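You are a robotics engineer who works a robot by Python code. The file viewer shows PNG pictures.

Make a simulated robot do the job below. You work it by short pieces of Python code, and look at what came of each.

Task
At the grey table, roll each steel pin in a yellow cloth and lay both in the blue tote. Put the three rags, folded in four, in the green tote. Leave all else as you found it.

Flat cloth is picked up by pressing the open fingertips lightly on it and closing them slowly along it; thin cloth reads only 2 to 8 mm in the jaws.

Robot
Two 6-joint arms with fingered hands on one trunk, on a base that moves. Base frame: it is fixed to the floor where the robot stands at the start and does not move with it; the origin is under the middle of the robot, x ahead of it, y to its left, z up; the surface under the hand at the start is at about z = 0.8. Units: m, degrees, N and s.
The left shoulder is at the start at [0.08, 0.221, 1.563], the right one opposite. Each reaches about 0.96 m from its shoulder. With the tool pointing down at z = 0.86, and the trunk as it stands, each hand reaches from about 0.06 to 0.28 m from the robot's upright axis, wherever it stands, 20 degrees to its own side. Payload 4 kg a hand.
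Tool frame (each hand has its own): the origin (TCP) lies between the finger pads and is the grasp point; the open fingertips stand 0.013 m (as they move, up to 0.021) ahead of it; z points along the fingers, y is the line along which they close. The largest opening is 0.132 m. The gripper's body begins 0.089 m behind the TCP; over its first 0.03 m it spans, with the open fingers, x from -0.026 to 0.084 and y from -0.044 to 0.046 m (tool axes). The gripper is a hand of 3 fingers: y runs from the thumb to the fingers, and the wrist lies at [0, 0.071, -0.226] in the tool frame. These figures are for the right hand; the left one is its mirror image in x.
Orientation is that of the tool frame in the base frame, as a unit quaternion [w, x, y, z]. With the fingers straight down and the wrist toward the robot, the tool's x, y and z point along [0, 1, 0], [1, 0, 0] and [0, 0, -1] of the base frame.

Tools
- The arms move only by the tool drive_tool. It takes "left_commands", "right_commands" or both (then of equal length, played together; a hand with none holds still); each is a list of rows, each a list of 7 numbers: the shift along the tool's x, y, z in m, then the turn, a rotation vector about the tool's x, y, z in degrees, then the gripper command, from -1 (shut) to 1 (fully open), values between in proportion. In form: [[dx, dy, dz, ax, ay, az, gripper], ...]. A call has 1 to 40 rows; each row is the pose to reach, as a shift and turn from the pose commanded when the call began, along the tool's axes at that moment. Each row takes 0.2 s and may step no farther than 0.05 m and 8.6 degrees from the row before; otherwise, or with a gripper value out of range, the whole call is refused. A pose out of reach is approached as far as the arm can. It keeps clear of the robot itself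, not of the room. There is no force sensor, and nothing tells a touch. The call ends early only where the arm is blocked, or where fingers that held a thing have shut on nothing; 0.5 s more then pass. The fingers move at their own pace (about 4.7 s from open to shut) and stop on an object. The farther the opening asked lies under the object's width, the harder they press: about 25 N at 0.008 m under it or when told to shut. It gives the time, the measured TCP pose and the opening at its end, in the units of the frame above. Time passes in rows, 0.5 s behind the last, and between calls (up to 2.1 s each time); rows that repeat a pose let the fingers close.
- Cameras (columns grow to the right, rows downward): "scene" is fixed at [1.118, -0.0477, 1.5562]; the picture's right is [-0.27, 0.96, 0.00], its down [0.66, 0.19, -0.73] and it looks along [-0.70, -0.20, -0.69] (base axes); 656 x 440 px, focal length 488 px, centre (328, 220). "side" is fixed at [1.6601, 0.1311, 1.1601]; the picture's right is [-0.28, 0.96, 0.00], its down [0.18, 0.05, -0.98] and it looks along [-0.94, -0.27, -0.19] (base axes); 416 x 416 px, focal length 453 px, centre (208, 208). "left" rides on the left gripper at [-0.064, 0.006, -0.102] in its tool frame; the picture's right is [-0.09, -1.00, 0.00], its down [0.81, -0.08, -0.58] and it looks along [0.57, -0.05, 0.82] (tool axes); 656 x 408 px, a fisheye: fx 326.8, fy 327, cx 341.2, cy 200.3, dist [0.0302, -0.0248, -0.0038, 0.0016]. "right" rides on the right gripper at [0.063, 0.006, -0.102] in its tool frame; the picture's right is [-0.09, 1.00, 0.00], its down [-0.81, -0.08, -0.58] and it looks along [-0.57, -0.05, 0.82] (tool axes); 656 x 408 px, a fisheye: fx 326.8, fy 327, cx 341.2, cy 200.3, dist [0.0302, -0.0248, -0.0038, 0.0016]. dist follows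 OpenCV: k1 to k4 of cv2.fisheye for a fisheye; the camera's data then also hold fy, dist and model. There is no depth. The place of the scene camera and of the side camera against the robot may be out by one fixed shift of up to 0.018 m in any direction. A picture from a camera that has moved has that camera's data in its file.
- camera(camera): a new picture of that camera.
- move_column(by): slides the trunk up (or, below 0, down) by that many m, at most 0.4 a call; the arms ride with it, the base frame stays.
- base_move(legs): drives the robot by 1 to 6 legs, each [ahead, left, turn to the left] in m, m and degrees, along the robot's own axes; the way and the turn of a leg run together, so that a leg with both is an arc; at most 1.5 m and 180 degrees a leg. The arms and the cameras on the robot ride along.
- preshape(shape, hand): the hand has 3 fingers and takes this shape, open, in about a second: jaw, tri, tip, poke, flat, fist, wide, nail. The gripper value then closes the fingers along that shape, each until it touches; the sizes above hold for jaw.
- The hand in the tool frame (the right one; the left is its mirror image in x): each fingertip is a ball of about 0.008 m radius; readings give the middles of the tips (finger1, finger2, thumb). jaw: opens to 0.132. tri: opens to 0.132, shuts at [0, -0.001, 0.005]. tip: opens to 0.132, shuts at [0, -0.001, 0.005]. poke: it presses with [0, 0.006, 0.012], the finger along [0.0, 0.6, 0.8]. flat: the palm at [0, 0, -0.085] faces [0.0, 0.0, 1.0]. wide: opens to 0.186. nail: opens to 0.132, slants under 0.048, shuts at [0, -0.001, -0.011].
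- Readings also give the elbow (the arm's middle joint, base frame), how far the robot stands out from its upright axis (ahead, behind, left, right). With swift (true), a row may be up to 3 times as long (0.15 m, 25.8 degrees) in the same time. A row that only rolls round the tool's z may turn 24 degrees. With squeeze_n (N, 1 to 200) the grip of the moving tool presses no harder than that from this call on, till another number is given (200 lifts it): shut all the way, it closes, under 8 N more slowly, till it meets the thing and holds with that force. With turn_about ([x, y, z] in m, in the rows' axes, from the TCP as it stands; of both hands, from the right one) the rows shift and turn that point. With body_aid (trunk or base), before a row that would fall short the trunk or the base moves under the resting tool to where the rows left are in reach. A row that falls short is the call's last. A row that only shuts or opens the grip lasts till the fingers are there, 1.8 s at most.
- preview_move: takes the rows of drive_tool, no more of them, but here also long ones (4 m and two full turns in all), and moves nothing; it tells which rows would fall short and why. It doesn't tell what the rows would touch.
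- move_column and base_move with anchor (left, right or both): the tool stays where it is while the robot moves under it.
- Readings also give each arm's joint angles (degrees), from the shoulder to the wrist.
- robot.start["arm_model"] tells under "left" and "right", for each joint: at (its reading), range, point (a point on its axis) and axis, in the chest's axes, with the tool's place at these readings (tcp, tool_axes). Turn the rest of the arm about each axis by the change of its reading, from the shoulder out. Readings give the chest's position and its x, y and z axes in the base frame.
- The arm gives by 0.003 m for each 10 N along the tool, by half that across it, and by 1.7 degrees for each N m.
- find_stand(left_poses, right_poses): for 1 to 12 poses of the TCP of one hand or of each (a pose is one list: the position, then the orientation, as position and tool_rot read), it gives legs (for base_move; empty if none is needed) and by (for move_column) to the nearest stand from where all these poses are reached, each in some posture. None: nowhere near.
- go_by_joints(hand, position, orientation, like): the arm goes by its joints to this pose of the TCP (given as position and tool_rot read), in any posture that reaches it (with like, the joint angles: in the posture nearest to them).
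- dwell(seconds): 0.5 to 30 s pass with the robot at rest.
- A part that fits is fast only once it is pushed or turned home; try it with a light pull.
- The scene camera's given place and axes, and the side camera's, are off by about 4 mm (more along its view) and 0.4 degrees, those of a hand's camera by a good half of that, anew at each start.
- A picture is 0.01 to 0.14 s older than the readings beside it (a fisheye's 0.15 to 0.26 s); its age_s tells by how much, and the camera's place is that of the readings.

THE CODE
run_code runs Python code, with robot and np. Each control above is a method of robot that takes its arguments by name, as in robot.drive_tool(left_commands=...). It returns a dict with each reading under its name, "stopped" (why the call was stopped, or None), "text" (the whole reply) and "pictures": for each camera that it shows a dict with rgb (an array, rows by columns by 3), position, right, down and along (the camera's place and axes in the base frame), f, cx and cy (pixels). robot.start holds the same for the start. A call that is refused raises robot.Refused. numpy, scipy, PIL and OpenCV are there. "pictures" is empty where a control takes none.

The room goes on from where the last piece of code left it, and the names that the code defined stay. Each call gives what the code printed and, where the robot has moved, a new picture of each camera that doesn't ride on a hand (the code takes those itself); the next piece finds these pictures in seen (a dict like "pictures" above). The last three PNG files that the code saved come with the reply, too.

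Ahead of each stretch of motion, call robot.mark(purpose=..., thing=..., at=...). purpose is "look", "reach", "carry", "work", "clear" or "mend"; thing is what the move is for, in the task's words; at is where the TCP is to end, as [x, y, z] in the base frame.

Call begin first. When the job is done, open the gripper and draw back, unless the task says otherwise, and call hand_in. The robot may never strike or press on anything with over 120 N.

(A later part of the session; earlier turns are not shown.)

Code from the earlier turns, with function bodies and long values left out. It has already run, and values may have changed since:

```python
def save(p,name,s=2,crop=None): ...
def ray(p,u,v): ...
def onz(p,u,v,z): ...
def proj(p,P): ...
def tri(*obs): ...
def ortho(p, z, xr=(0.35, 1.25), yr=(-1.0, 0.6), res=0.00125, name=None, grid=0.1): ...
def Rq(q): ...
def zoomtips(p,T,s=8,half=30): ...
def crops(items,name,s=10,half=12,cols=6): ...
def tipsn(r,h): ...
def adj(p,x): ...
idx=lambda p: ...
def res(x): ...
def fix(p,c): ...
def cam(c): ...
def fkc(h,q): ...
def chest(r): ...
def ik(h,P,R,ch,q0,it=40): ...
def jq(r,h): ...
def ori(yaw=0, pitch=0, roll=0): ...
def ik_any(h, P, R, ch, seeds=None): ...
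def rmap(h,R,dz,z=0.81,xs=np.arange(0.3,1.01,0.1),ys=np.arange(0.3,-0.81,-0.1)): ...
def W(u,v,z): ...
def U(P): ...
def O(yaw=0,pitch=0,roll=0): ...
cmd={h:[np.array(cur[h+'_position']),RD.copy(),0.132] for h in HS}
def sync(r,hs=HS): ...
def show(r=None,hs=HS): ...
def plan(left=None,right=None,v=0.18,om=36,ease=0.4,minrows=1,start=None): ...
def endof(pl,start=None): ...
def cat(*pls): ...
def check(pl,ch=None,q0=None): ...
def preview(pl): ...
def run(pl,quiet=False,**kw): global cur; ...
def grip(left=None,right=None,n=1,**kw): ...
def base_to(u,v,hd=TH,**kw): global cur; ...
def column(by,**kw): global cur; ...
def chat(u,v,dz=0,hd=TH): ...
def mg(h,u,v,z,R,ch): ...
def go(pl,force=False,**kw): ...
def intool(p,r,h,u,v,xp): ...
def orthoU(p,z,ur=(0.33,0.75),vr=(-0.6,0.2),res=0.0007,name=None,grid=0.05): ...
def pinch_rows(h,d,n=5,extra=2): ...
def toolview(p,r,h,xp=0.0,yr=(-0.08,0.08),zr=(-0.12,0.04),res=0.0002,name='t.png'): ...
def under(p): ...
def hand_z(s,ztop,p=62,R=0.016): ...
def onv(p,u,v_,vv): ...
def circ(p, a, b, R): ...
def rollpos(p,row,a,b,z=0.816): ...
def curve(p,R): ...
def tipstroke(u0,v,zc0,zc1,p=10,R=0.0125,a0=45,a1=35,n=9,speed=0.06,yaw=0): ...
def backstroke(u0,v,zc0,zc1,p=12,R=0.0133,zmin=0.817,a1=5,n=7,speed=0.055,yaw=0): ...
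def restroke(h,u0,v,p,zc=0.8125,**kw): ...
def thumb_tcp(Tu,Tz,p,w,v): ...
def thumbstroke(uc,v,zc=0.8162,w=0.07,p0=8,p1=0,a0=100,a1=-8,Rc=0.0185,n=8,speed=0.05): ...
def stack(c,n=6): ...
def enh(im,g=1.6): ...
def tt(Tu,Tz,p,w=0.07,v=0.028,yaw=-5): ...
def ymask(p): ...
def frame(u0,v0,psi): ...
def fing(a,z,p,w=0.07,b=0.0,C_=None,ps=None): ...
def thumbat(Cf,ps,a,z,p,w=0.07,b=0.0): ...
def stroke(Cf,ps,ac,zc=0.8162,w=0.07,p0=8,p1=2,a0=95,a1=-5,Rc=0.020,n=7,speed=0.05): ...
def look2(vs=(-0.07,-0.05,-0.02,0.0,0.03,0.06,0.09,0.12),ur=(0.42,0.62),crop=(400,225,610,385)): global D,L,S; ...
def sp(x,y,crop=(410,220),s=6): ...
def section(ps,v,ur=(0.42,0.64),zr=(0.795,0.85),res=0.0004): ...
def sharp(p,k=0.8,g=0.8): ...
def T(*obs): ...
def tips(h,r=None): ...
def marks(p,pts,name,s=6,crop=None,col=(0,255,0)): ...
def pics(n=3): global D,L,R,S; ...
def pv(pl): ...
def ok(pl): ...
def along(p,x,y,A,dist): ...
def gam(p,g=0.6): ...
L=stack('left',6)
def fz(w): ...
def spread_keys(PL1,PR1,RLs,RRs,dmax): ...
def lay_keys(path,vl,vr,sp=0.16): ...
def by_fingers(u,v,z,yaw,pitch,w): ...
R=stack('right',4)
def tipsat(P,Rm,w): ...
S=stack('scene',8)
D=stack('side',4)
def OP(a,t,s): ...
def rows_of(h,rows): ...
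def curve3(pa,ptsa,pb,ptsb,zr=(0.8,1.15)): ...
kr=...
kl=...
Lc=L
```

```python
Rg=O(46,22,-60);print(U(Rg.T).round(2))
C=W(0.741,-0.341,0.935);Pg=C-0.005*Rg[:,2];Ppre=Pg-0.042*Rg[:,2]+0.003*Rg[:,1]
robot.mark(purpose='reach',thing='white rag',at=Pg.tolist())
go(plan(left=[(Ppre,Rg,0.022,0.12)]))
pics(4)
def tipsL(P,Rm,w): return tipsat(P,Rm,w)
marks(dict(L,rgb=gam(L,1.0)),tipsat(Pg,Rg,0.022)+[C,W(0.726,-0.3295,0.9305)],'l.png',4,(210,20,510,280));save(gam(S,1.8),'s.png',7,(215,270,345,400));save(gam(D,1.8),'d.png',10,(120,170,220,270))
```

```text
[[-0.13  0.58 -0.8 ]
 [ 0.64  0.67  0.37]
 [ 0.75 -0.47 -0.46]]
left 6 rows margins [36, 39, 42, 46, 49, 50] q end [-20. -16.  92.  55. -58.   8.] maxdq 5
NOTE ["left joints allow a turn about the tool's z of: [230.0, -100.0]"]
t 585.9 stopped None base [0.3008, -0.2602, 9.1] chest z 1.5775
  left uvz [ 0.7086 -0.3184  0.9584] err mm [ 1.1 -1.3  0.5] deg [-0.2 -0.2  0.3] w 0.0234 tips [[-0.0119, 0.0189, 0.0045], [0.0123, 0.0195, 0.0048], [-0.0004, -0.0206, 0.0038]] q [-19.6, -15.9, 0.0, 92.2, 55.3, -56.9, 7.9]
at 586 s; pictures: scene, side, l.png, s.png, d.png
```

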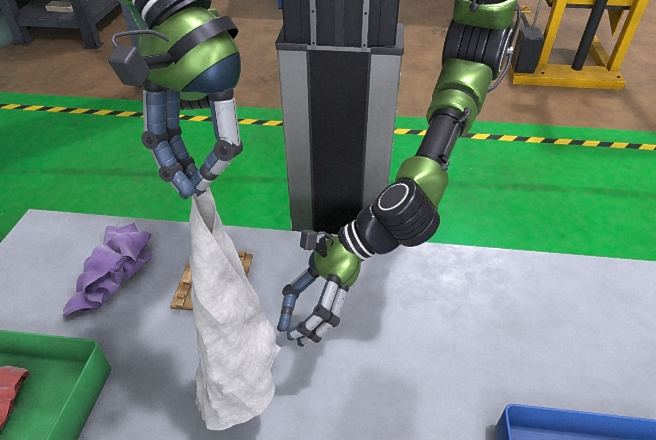

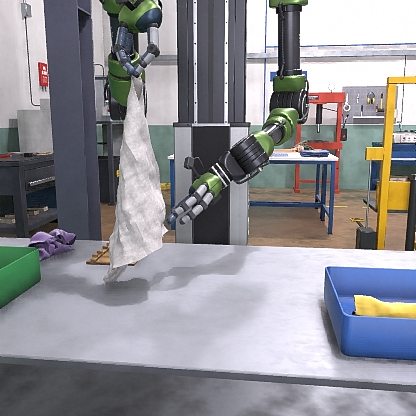

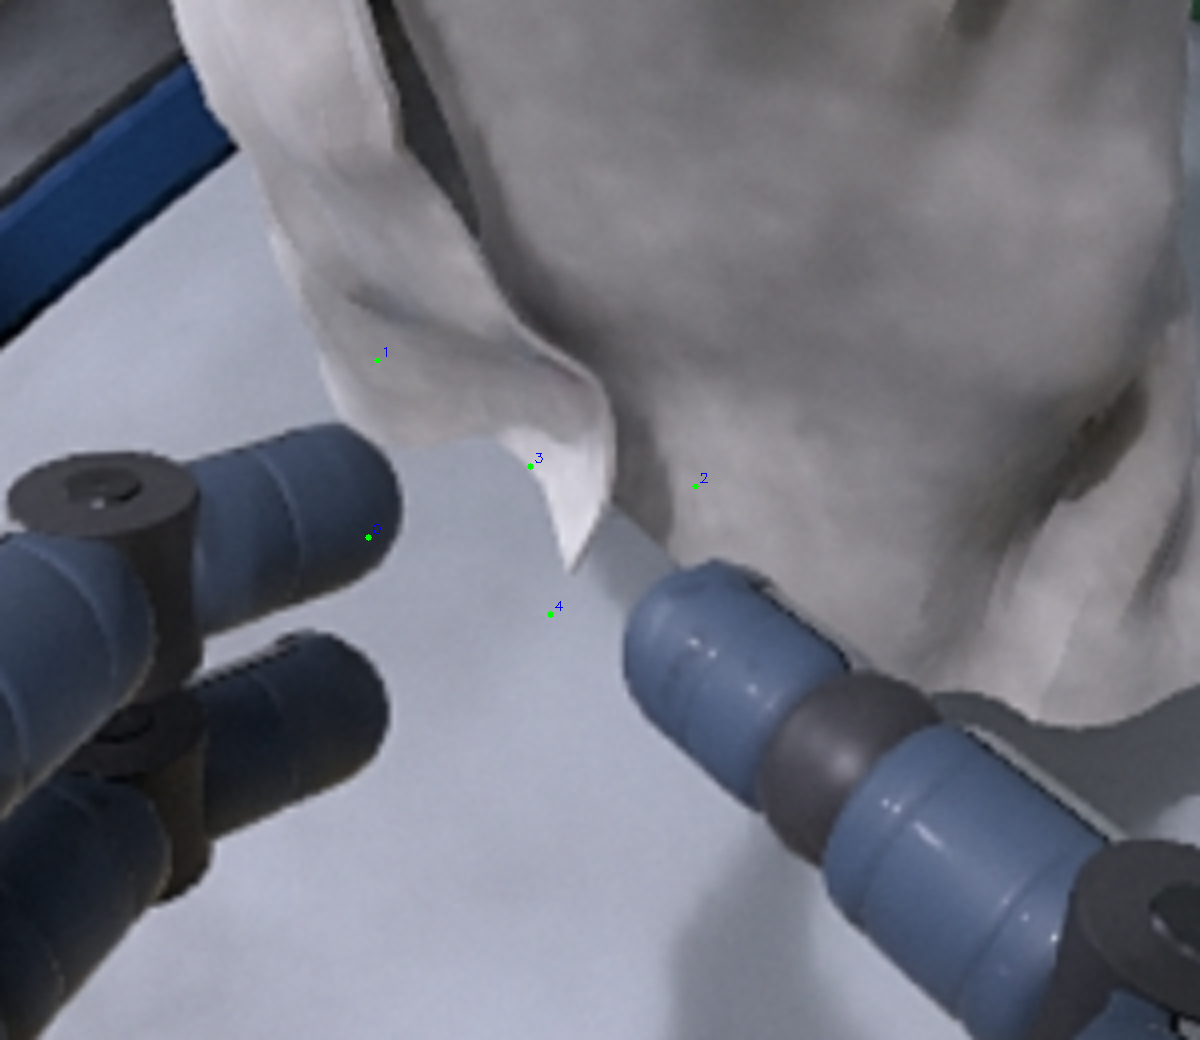

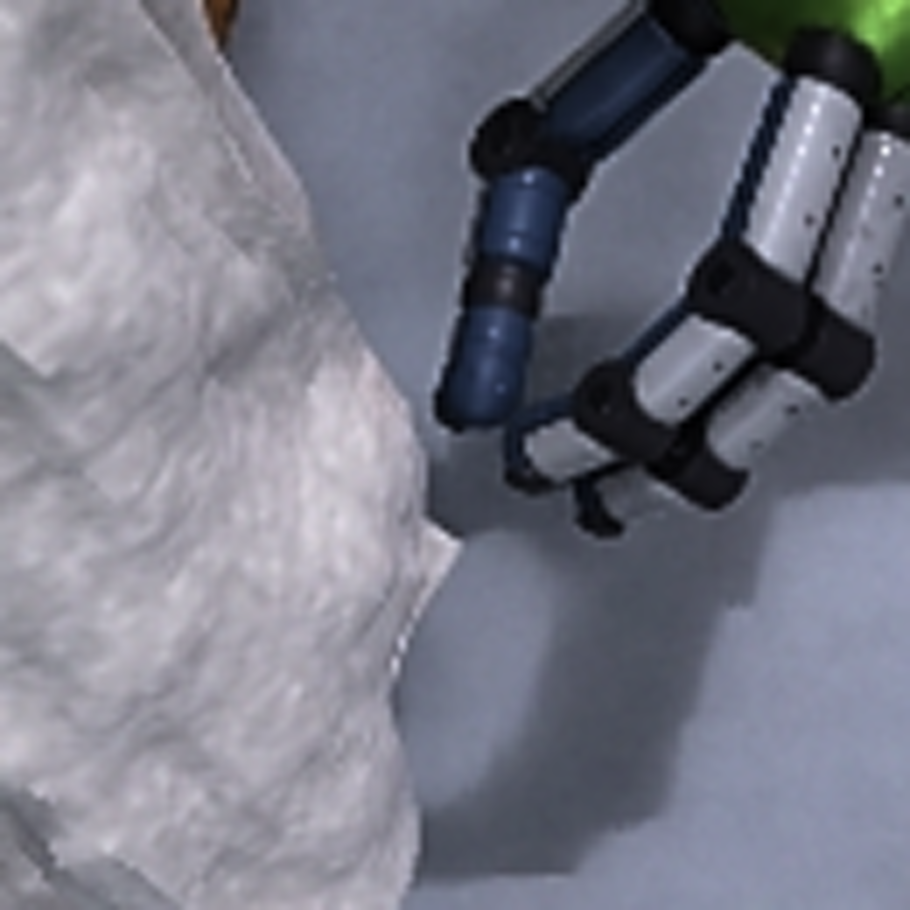

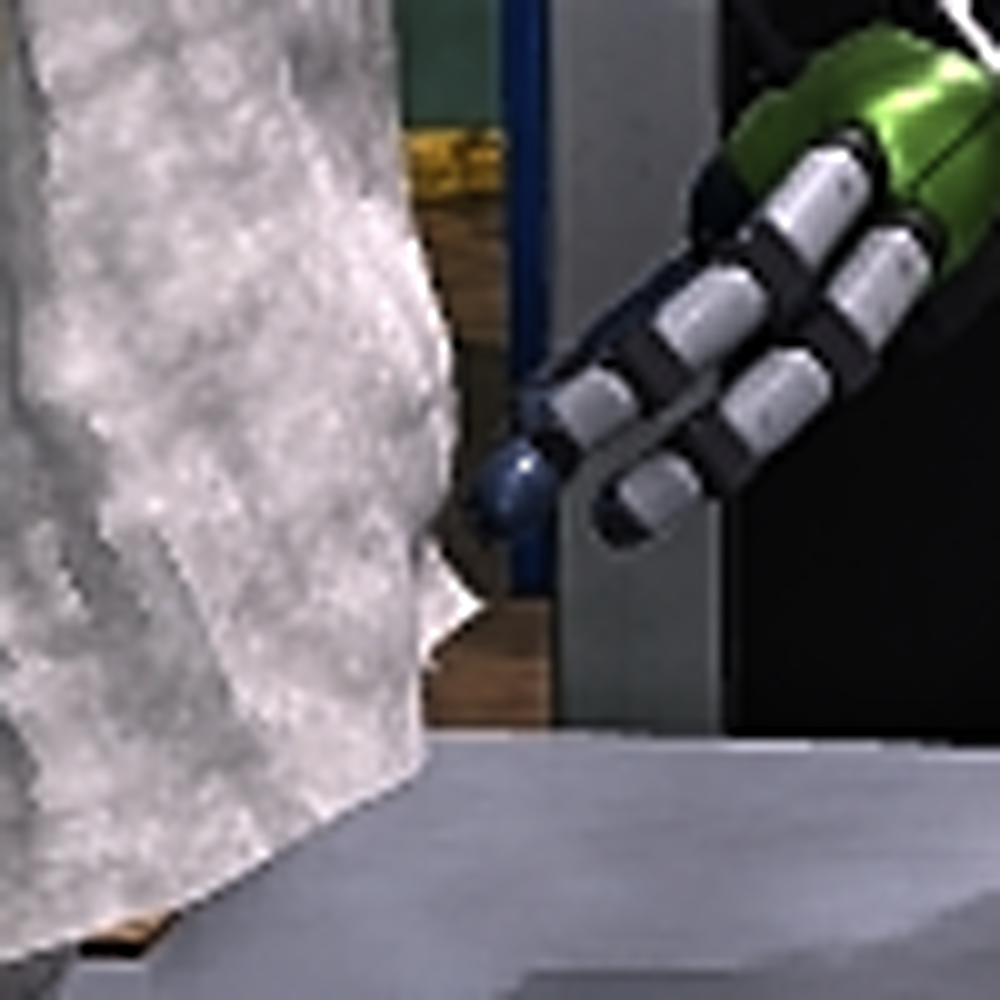

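```python
T((L,352.5,163),(S,281,347.3),(D,168.4,230.5))
print('upper hem by Lc/L')
_=curve3(Lc,[(352,43),(359,33),(363,20),(361,10),(358,0)],L,[(352.5,163),(361,147),(364,130),(360,115),(350,108),(340,101),(330,82),(311,57)],zr=(0.9,1.0))
print('lower hem')
_=curve3(Lc,[(342.5,38),(337,28),(325,27),(314,20)],L,[(352.5,163),(346,142),(335,128),(322,130),(308,131),(294,121)],zr=(0.88,1.0))
print('inner wing hem')
_=curve3(Lc,[(353,45),(360,58),(368,78),(378,95),(390,103)],L,[(355,140),(362,147),(378,160),(400,170),(425,183),(445,192)],zr=(0.85,1.0))
T((Lc,391,93),(L,446,186))
print([U(t).round(3) for t in tips('left')])
```

```text
[ 0.7254 -0.333   0.933 ] [0.0017 0.0013 0.0017]
upper hem by Lc/L
(352, 43) [ 0.726 -0.336  0.935] 0.1
(359, 33) [ 0.715 -0.333  0.953] 0.1
(363, 20) [ 0.754 -0.358  0.93 ] 0.1
(361, 10) [ 0.751 -0.353  0.942] 0.1
(358, 0) [ 0.763 -0.357  0.942] 0.2
lower hem
(342.5, 38) [ 0.766 -0.349  0.905] 0.2
(337, 28) [ 0.77  -0.346  0.913] 0.2
(325, 27) [ 0.785 -0.342  0.904] 0.2
(314, 20) [ 0.802 -0.339  0.9  ] 0.3
inner wing hem
(353, 45) [ 0.75  -0.351  0.91 ] 0.2
(360, 58) [ 0.737 -0.351  0.908] 0.1
(368, 78) [ 0.737 -0.361  0.884] 0.2
(378, 95) [ 0.728 -0.368  0.87 ] 0.2
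(390, 103) [ 0.71  -0.368  0.881] 0.3
[ 0.6957 -0.3583  0.9106] [0.0037 0.0037]
[array([ 0.726, -0.315,  0.973]), array([ 0.723, -0.3  ,  0.954]), array([ 0.698, -0.334,  0.949])]
at 586 s; pictures: none, as the robot has not moved
```

```python
C=W(0.748,-0.339,0.936);Pg=C-0.005*Rg[:,2]
Pv=Pg-0.02*Rg[:,2]-0.003*Rg[:,1]+np.array([0,0,-0.003])
print([U(t).round(3) for t in tipsat(Pv,Rg,0.022)],[U(t).round(3) for t in tipsat(Pg,Rg,0.022)])
robot.mark(purpose='reach',thing='white rag',at=Pg.tolist())
pl=plan(left=[(Pv,Rg,0.022,0.07),(Pg,Rg,0.022,0.05)])
pl['left']+=[(Pg,Rg,0.0)]
go(pl,squeeze_n=20)
pics(3)
save(gam(L,1.0),'l.png',4,(210,20,510,280));save(gam(S,1.8),'s.png',7,(215,270,345,400))
```

```text
[array([ 0.742, -0.312,  0.939]), array([ 0.746, -0.326,  0.958]), array([ 0.717, -0.345,  0.934])] [array([ 0.759, -0.319,  0.933]), array([ 0.763, -0.333,  0.953]), array([ 0.734, -0.352,  0.929])]
left 7 rows margins [50, 52, 54, 55, 56, 57, 57] q end [-21.  -9.  83.  56. -55.   7.] maxdq 3
NOTE ["left joints allow a turn about the tool's z of: [230.0, -100.0]"]
t 589.4 stopped None base [0.3008, -0.2602, 9.1] chest z 1.5775
  left uvz [ 0.7453 -0.3374  0.9387] err mm [ 1.  -0.7  0.4] deg [-0.3 -0.1  0.3] w 0.0 tips [[-0.0115, 0.0021, 0.0057], [0.0118, -0.0005, 0.0049], [0.0001, -0.0035, 0.0037]] q [-20.8, -8.8, 0.0, 82.6, 56.6, -54.6, 6.2]
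at 589 s; pictures: scene, side, l.png, s.png
```

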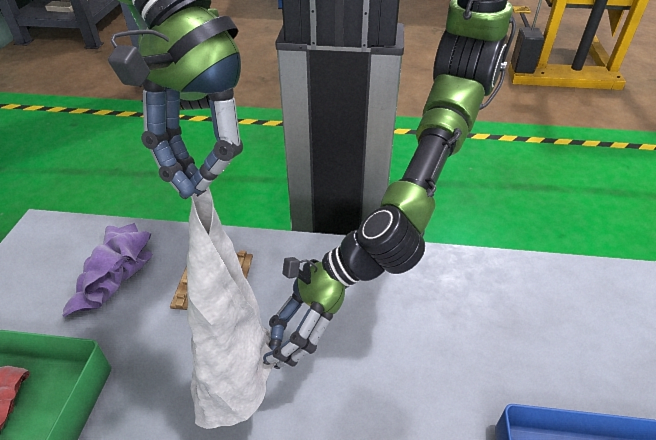

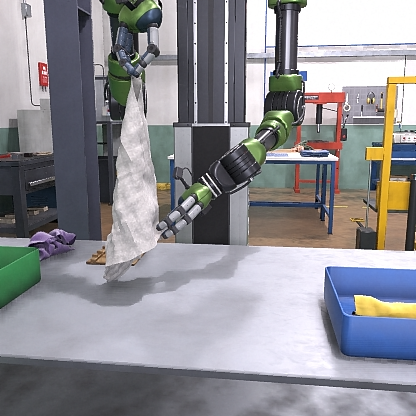

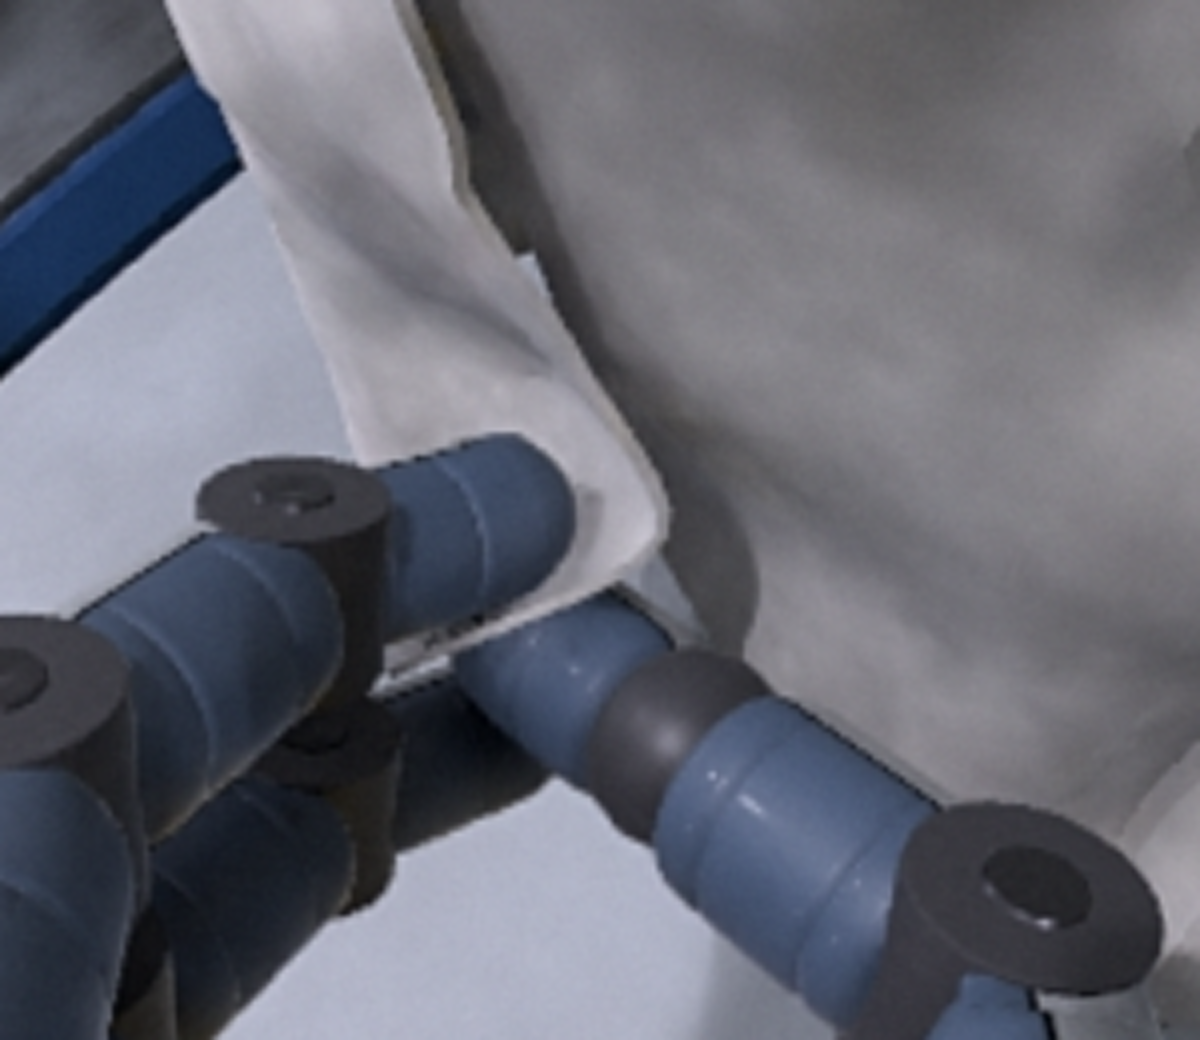

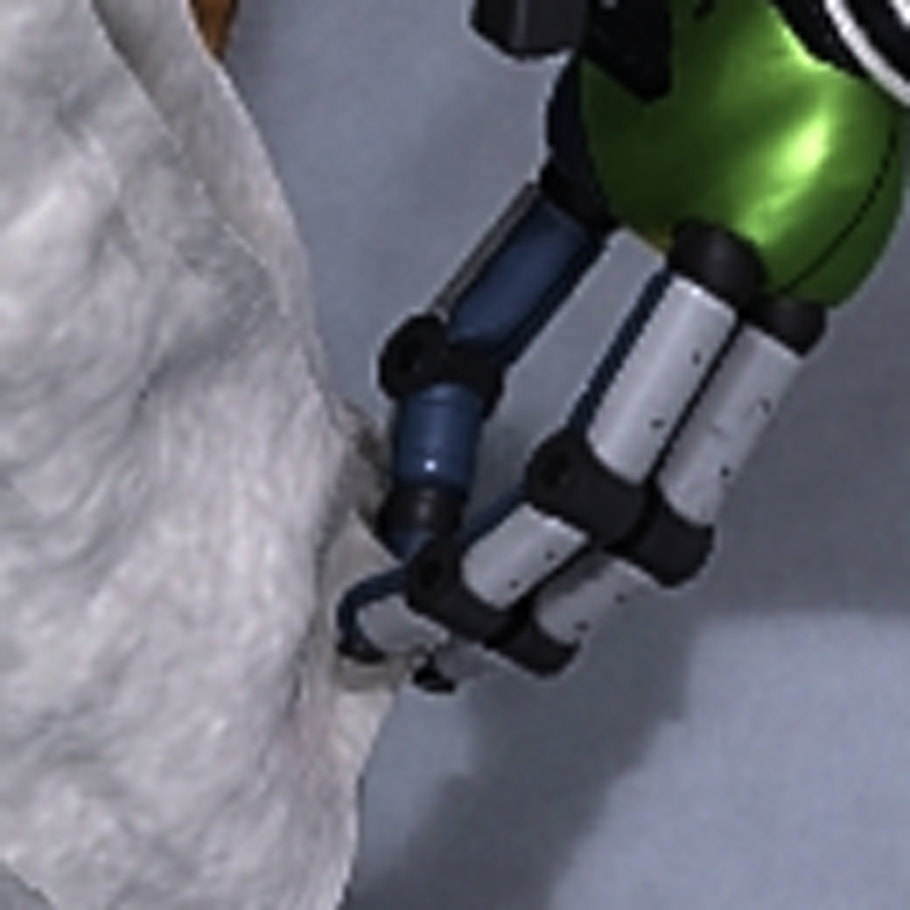

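```python
d=np.linalg.norm(cmd['left'][0]-cmd['right'][0]);print(d)
kl,kr=spread_keys(W(0.725,-0.068,1.165),W(0.725,-0.40,1.165),[O(42,26,-56),O(32,38,-44),O(17,53,-24),O(0,66,0)],[O(-85,8,32),O(-58,30,38),O(-28,52,22),O(0,66,0)],0.335)
for a,b in zip(kl,kr): print(U(a[0]).round(3),U(b[0]).round(3))
pl=plan(left=kl,right=kr,v=0.14)
print(np.round([np.linalg.norm(a[0]-b[0]) for a,b in zip(pl['left'],pl['right'])],3))
robot.mark(purpose='work',thing='white rag',at=W(0.725,-0.068,1.165).tolist())
go(pl)
pics(2)
save(gam(D,1.8),'d.png',4,(60,60,330,330));save(gam(L,1.1),'l.png',1.5);save(gam(R,1.1),'r.png',1.5)
```

```text
0.3311821178052419
[ 0.739 -0.269  0.995] [ 0.749 -0.414  1.283]
[ 0.735 -0.202  1.052] [ 0.741 -0.446  1.258]
[ 0.73  -0.135  1.108] [ 0.733 -0.444  1.204]
[ 0.725 -0.068  1.165] [ 0.725 -0.4    1.165]
[0.33  0.327 0.325 0.324 0.322 0.321 0.321 0.321 0.32  0.319 0.317 0.316
 0.318 0.325 0.329 0.33  0.331 0.332]
left 18 rows margins [56, 54, 48, 43, 39, 36, 33, 30, 27, 25, 24, 23, 20, 17, 14, 11, 9, 8] q end [  3. -24. 138.   1. -88.  -3.] maxdq 5
right 18 rows margins [5, 3, 2, 2, 0, -1, -2, -3, -3, -3, -2, -1, 1, 5, 7, 9, 11, 12] q end [-30. -19. 134. -13. -92.  28.] maxdq 9
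right hand would fall short: row 7, 8, 9, 10, 11 (row 7: joint 5 at its end (1 is at the shoulder); short by 0.009 m and 7.0 degrees; another posture of the arm reaches the last pose; with body_aid the robot looks for a place from which the rows are in reach)
left fingertips at the last pose, as now bent (base frame): [[0.735, 0.032, 1.164], [0.729, 0.056, 1.163], [0.729, 0.044, 1.161]]
right fingertips at the last pose, as now bent (base frame): [[0.78, -0.272, 1.163], [0.785, -0.296, 1.164], [0.778, -0.285, 1.159]]
Traceback (most recent call last):
  File "code243", line 7, in <module>
    go(pl)
    ~~^^^^
  File "code13", line 6, in go
    print(pv);raise RuntimeError('preview')
              ^^^^^^^^^^^^^^^^^^^^^^^^^^^^^
RuntimeError: preview
at 589 s; pictures: scene, side
```

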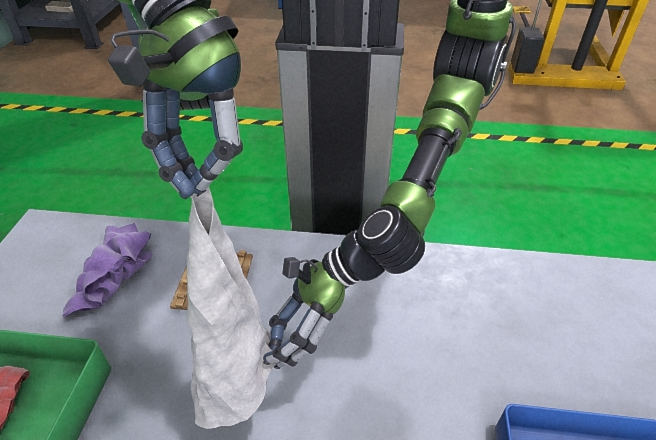

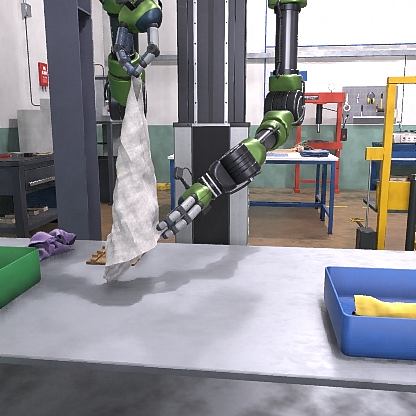

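```python
kl,kr=spread_keys(W(0.725,-0.068,1.165),W(0.725,-0.40,1.165),[O(42,26,-56),O(32,38,-44),O(17,53,-24),O(0,66,0)],[O(-88,12,40),O(-58,38,45),O(-28,58,24),O(0,66,0)],0.335)
pl=plan(left=kl,right=kr,v=0.14)
robot.mark(purpose='work',thing='white rag',at=W(0.725,-0.068,1.165).tolist())
go(pl)
pics(2)
save(gam(D,1.8),'d.png',4,(60,60,330,330));save(gam(L,1.1),'l.png',1.5);save(gam(R,1.1),'r.png',1.5)
```

```text
left 19 rows margins [56, 55, 50, 46, 42, 39, 36, 34, 31, 29, 26, 25, 23, 20, 17, 14, 11, 9, 8] q end [  3. -24. 138.   1. -88.  -3.] maxdq 5
right 19 rows margins [5, 5, 5, 4, 2, 1, 1, 0, 0, 0, 1, 1, 2, 4, 5, 7, 9, 11, 12] q end [-30. -19. 134. -13. -92.  28.] maxdq 9
NOTE ["left joints allow a turn about the tool's z of: [160.0, -60.0]", "right joints allow a turn about the tool's z of: [120.0, -210.0]"]
t 593.7 stopped None base [0.3008, -0.2602, 9.1] chest z 1.5775
  left uvz [ 0.7243 -0.069   1.165 ] err mm [-0.7 -1.   0. ] deg [-0.2 -0.   0. ] w 0.0 tips [[-0.0115, 0.0021, 0.0057], [0.0118, -0.0005, 0.0049], [0.0001, -0.0024, 0.0026]] q [3.1, -24.4, 0.0, 137.8, 1.8, -87.5, -3.2]
  right uvz [ 0.7231 -0.3997  1.1653] err mm [-1.9  0.3  0.3] deg [-0.   0.2  0.2] w 0.0 tips [[0.0118, 0.0009, 0.0052], [-0.012, 0.0013, 0.0064], [-0.0001, -0.0053, 0.0037]] q [-30.7, -19.4, 0.0, 134.5, -13.1, -92.4, 27.9]
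at 595 s; pictures: scene, side, d.png, l.png, r.png
```

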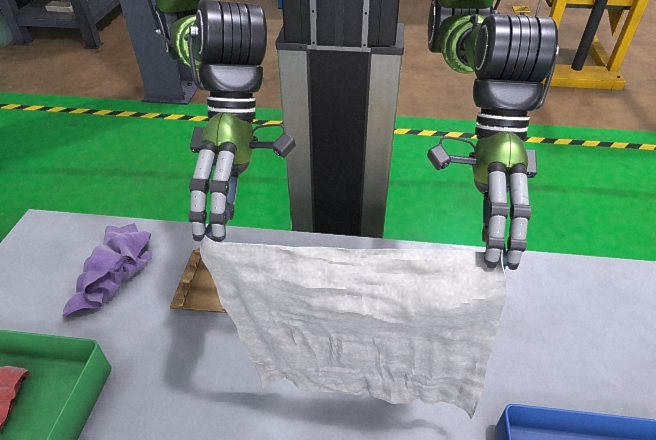

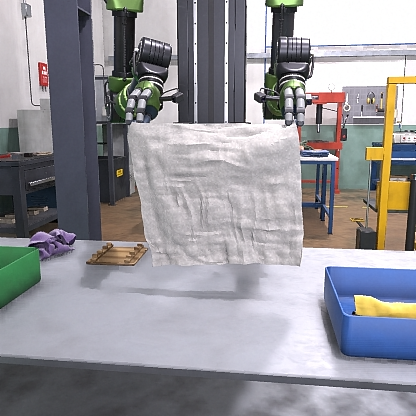

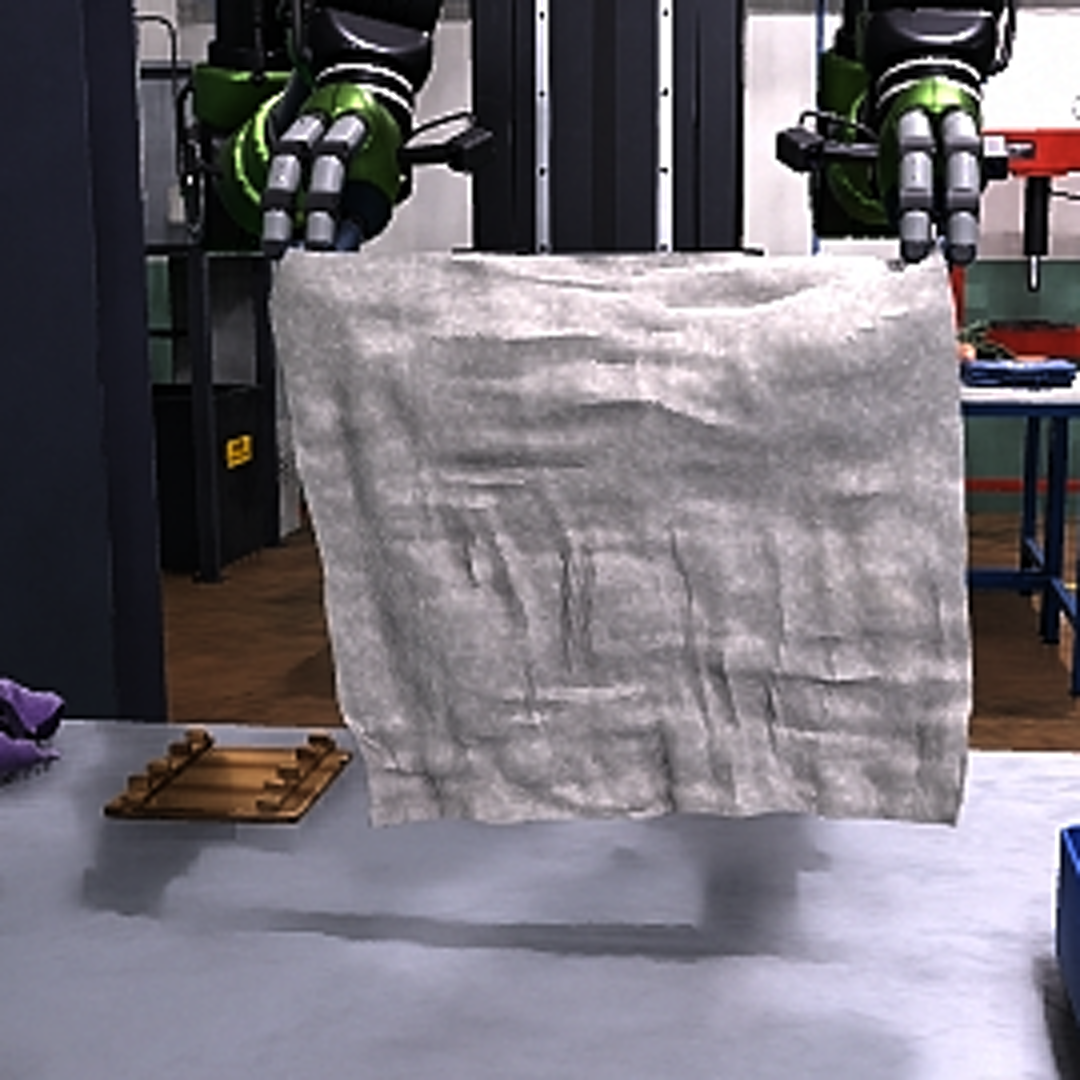

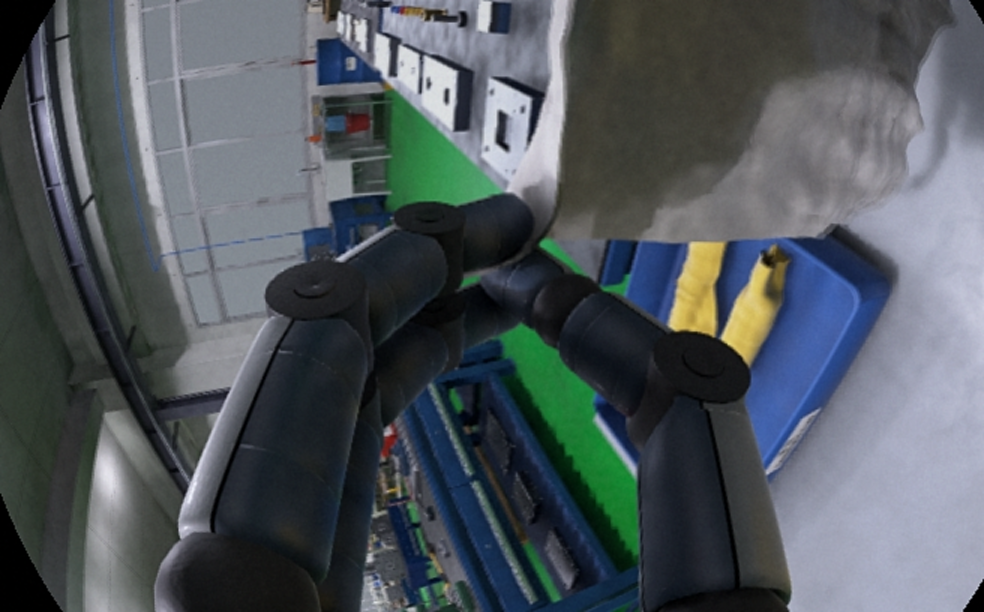

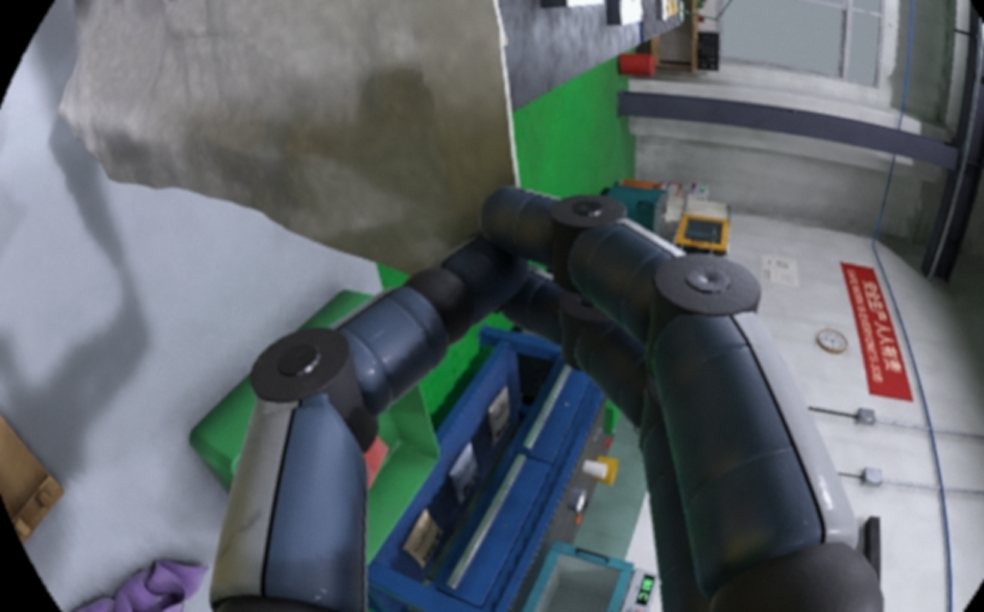

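```python
pics(3)
save(gam(L,0.7),'l.png',6,(270,80,430,240));save(gam(R,0.7),'r.png',6,(260,80,420,240));save(gam(S,1.5),'s.png',3.5,(180,210,540,440))
T((S,263,388),(D,153,266));T((S,473,417),(D,299.5,266.5))
print([U(t).round(3) for t in tips('left')],[U(t).round(3) for t in tips('right')])
```

```text
[ 0.7526 -0.361   0.8583] [0.0002 0.0002]
[ 0.7707 -0.0504  0.8775] [0.002 0.002]
[array([ 0.73 , -0.081,  1.165]), array([ 0.729, -0.057,  1.163]), array([ 0.726, -0.069,  1.162])] [array([ 0.728, -0.388,  1.164]), array([ 0.729, -0.412,  1.164]), array([ 0.724, -0.4  ,  1.159])]
at 595 s; pictures: l.png, r.png, s.png
```

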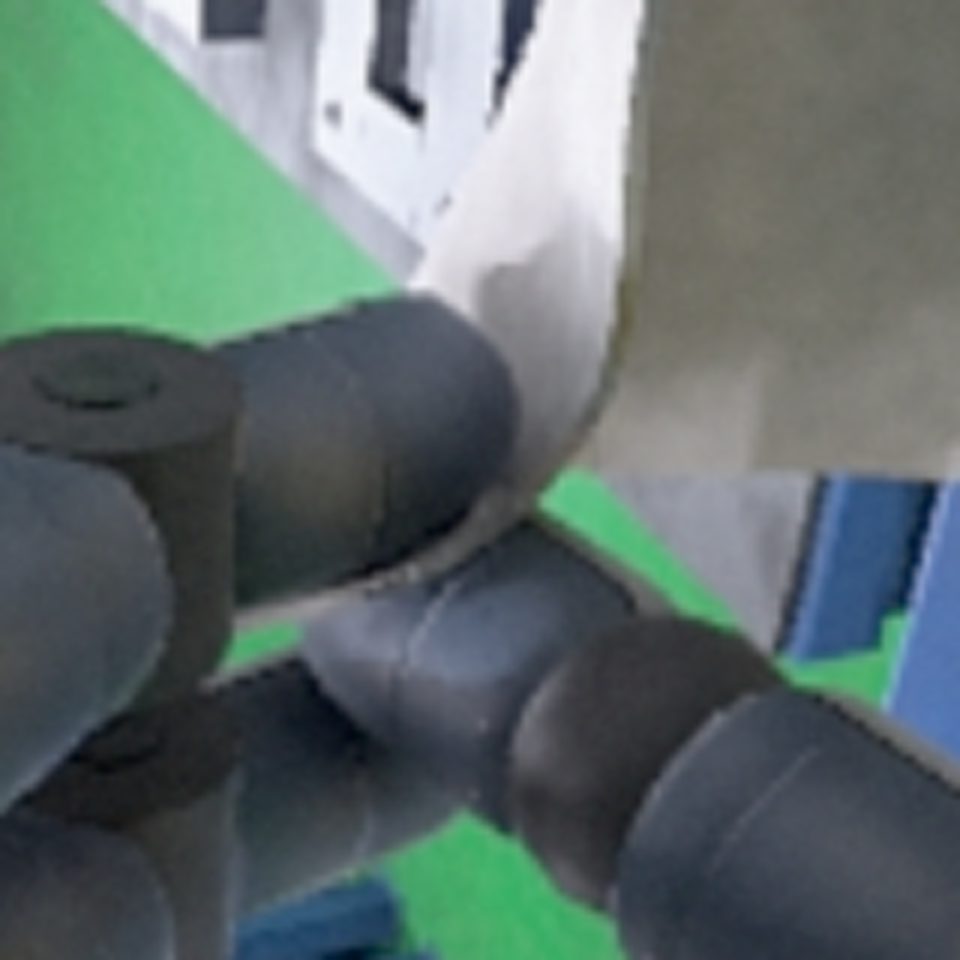

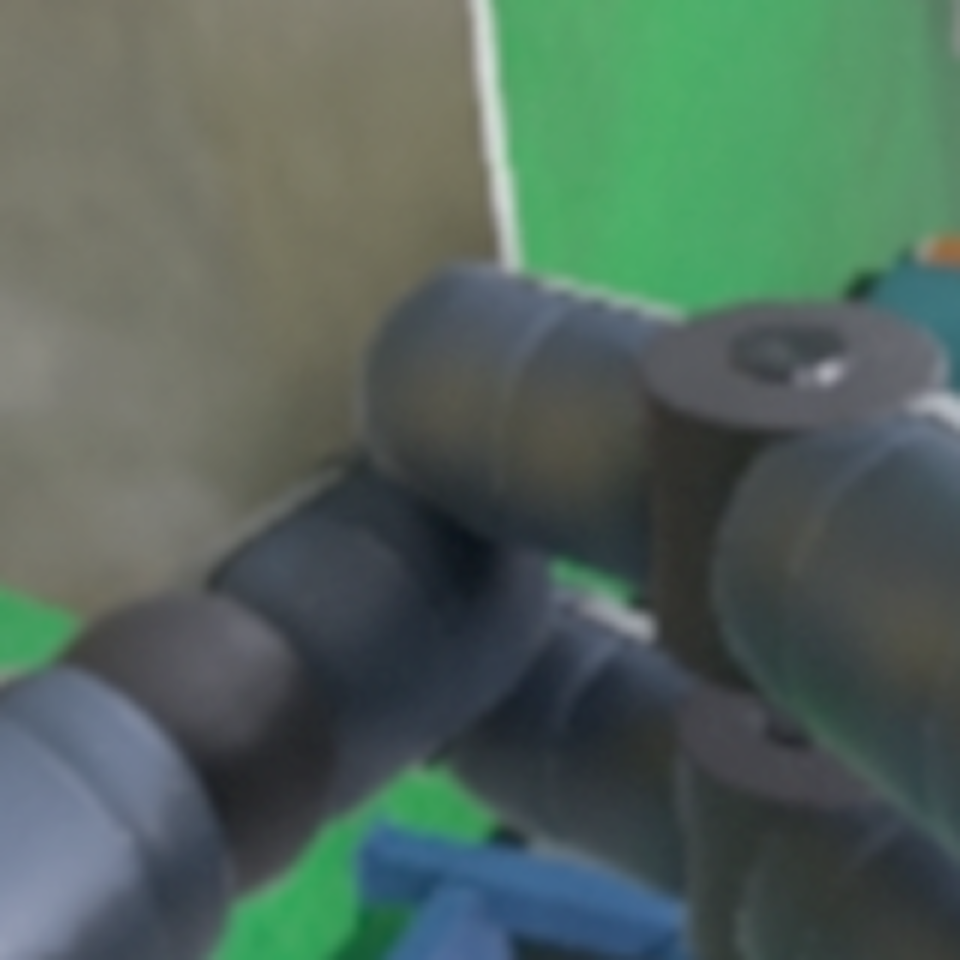

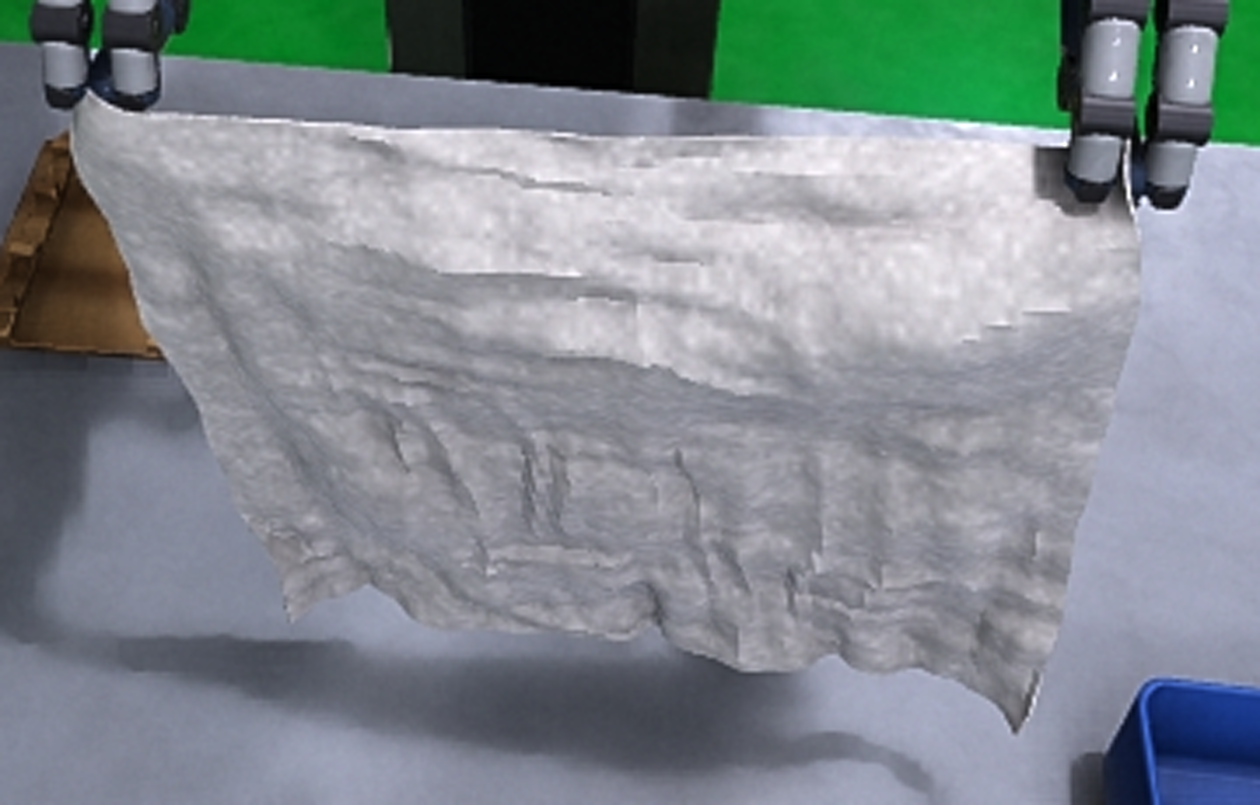

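```python
vl,vr=-0.076,-0.398
path=[(0.688,1.10,55),(0.61,1.02,39),(0.548,0.958,26),(0.49,0.895,14),(0.425,0.862,9)]
robot.mark(purpose='work',thing='white rag',at=W(0.425,vl,0.862).tolist())
go(plan(**lay_keys(path,vl,vr)))
pics(3)
orthoU(dict(S,rgb=gam(S,1.5)),0.803,(0.36,0.80),(-0.5,0.02),0.0005,'o.png');save(gam(D,1.8),'d.png',5,(100,180,330,310))
```

```text
left 16 rows margins [9, 11, 12, 14, 15, 17, 16, 15, 13, 12, 11, 10, 10, 12, 13, 13] q end [   1.  -36.  105.   -1. -101.   -2.] maxdq 4
right 16 rows margins [13, 14, 16, 17, 16, 15, 14, 13, 13, 12, 12, 13, 14, 16, 18, 19] q end [-46. -29. 102.  22. -95.  44.] maxdq 4
NOTE ["left joints allow a turn about the tool's z of: [150.0, -20.0]", "right joints allow a turn about the tool's z of: [90.0, -240.0]"]
t 599.6 stopped None base [0.3008, -0.2602, 9.1] chest z 1.5775
  left uvz [ 0.4247 -0.0786  0.8618] err mm [-0.3 -2.6 -0.2] deg [-0.1 -0.   0.3] w 0.0 tips [[-0.0115, 0.0021, 0.0057], [0.0118, -0.0005, 0.0049], [0.0001, -0.0024, 0.0026]] q [1.6, -35.4, 0.0, 105.1, -0.8, -100.7, -1.8]
  right uvz [ 0.4238 -0.3999  0.8614] err mm [-1.2 -1.9 -0.6] deg [-0.1 -0.1  0.1] w 0.0 tips [[0.0118, 0.0009, 0.0052], [-0.012, 0.0013, 0.0064], [-0.0001, -0.0053, 0.0037]] q [-46.5, -28.7, 0.0, 101.9, 22.1, -95.1, 44.7]
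at 600 s; pictures: scene, side, o.png, d.png
```

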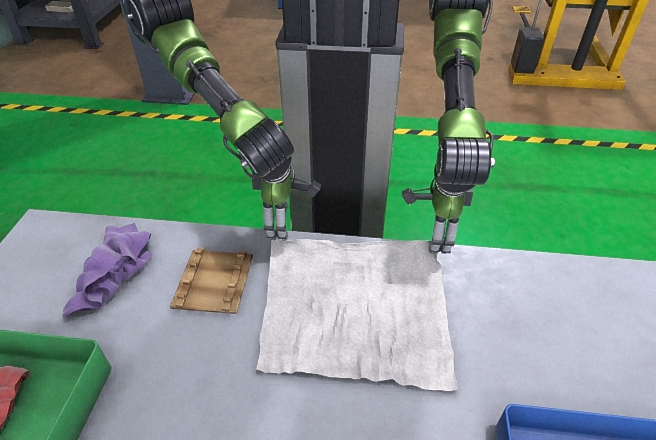

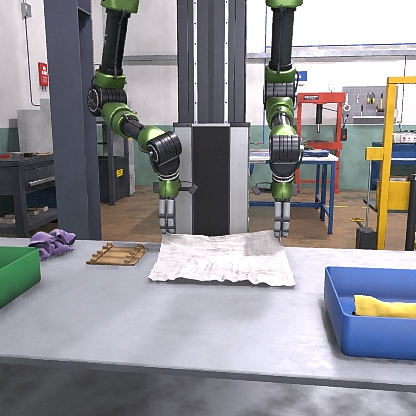

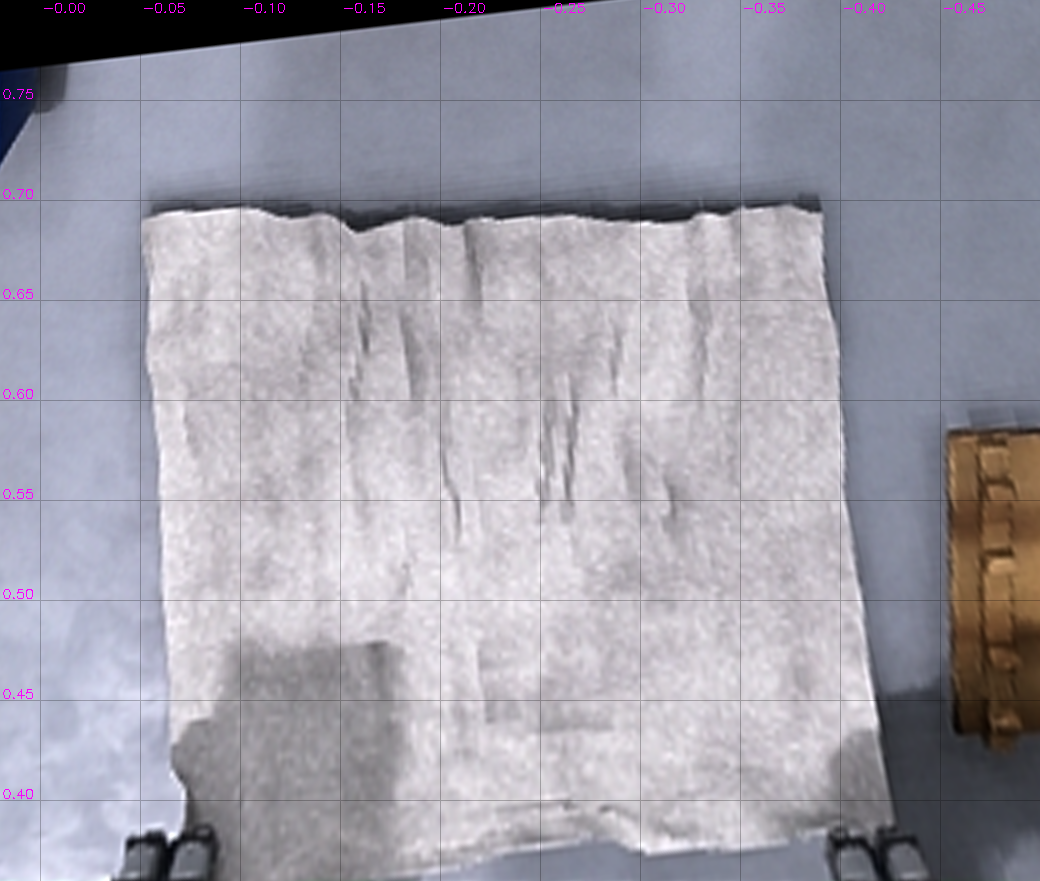

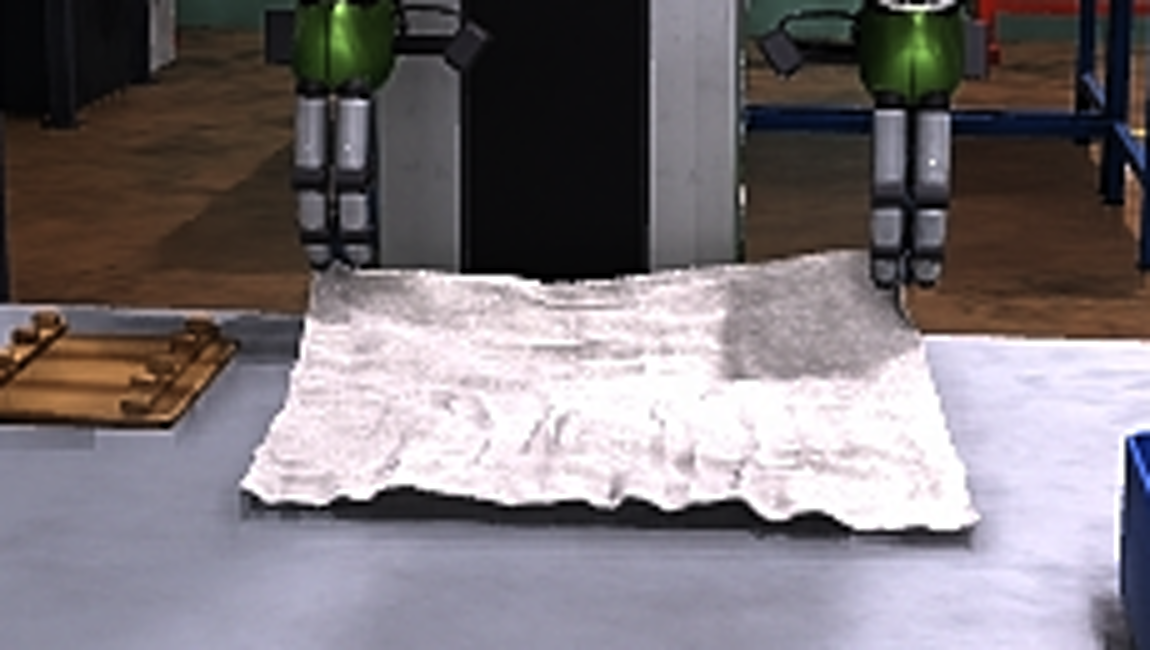

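```python
T((S,256.5,370),(D,148.3,277));T((S,456.5,389.5),(D,295.8,284))
path=[(0.468,0.897,15),(0.54,0.922,19),(0.605,0.888,12),(0.648,0.85,6),(0.684,0.828,3)]
dv=[0.003,0.008,0.012,0.015,0.016]
kl=[(W(u,vl+d,z),O(0,p),0,0.14) for (u,z,p),d in zip(path,dv)];kr=[(W(u,vr+d,z),O(0,p),0,0.14) for (u,z,p),d in zip(path,dv)]
robot.mark(purpose='work',thing='white rag',at=kl[-1][0].tolist())
go(plan(left=kl,right=kr))
pics(3)
orthoU(dict(S,rgb=gam(S,1.5)),0.806,(0.46,0.80),(-0.5,0.02),0.0005,'o.png');save(gam(L,1.1),'l.png',1.7);save(gam(R,1.1),'r.png',1.7)
```

```text
[ 0.6998 -0.3871  0.8136] [0.0006 0.0006]
[ 0.6947 -0.0536  0.8114] [0.001 0.001]
left 13 rows margins [13, 13, 12, 10, 9, 7, 5, 4, 3, 4, 6, 7, 8] q end [   2.    9.   60.   -2. -106.   -3.] maxdq 10
right 13 rows margins [18, 17, 16, 13, 11, 9, 7, 6, 6, 7, 8, 11, 11] q end [ -19.   13.   55.   12. -103.   18.] maxdq 11
NOTE ["left joints allow a turn about the tool's z of: [170.0, -170.0]", "right joints allow a turn about the tool's z of: [150.0, -190.0]"]
t 602.7 stopped None base [0.3008, -0.2602, 9.1] chest z 1.5776
  left uvz [ 0.684 -0.061  0.828] err mm [ 0. -1.  0.] deg [-0.4 -0.1  0.4] w 0.0 tips [[-0.0115, 0.0021, 0.0057], [0.0118, -0.0005, 0.0049], [0.0001, -0.0024, 0.0026]] q [2.7, 9.0, 0.0, 60.6, -1.5, -106.3, -2.9]
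  right uvz [ 0.6839 -0.3824  0.8278] err mm [-0.1 -0.4 -0.2] deg [-0.4 -0.1  0.2] w 0.0 tips [[0.0121, 0.0007, 0.0064], [-0.012, 0.0013, 0.0064], [-0.0001, -0.0041, 0.0034]] q [-19.2, 12.7, 0.0, 55.4, 11.5, -103.1, 18.7]
at 603 s; pictures: scene, side, o.png, l.png, r.png
```

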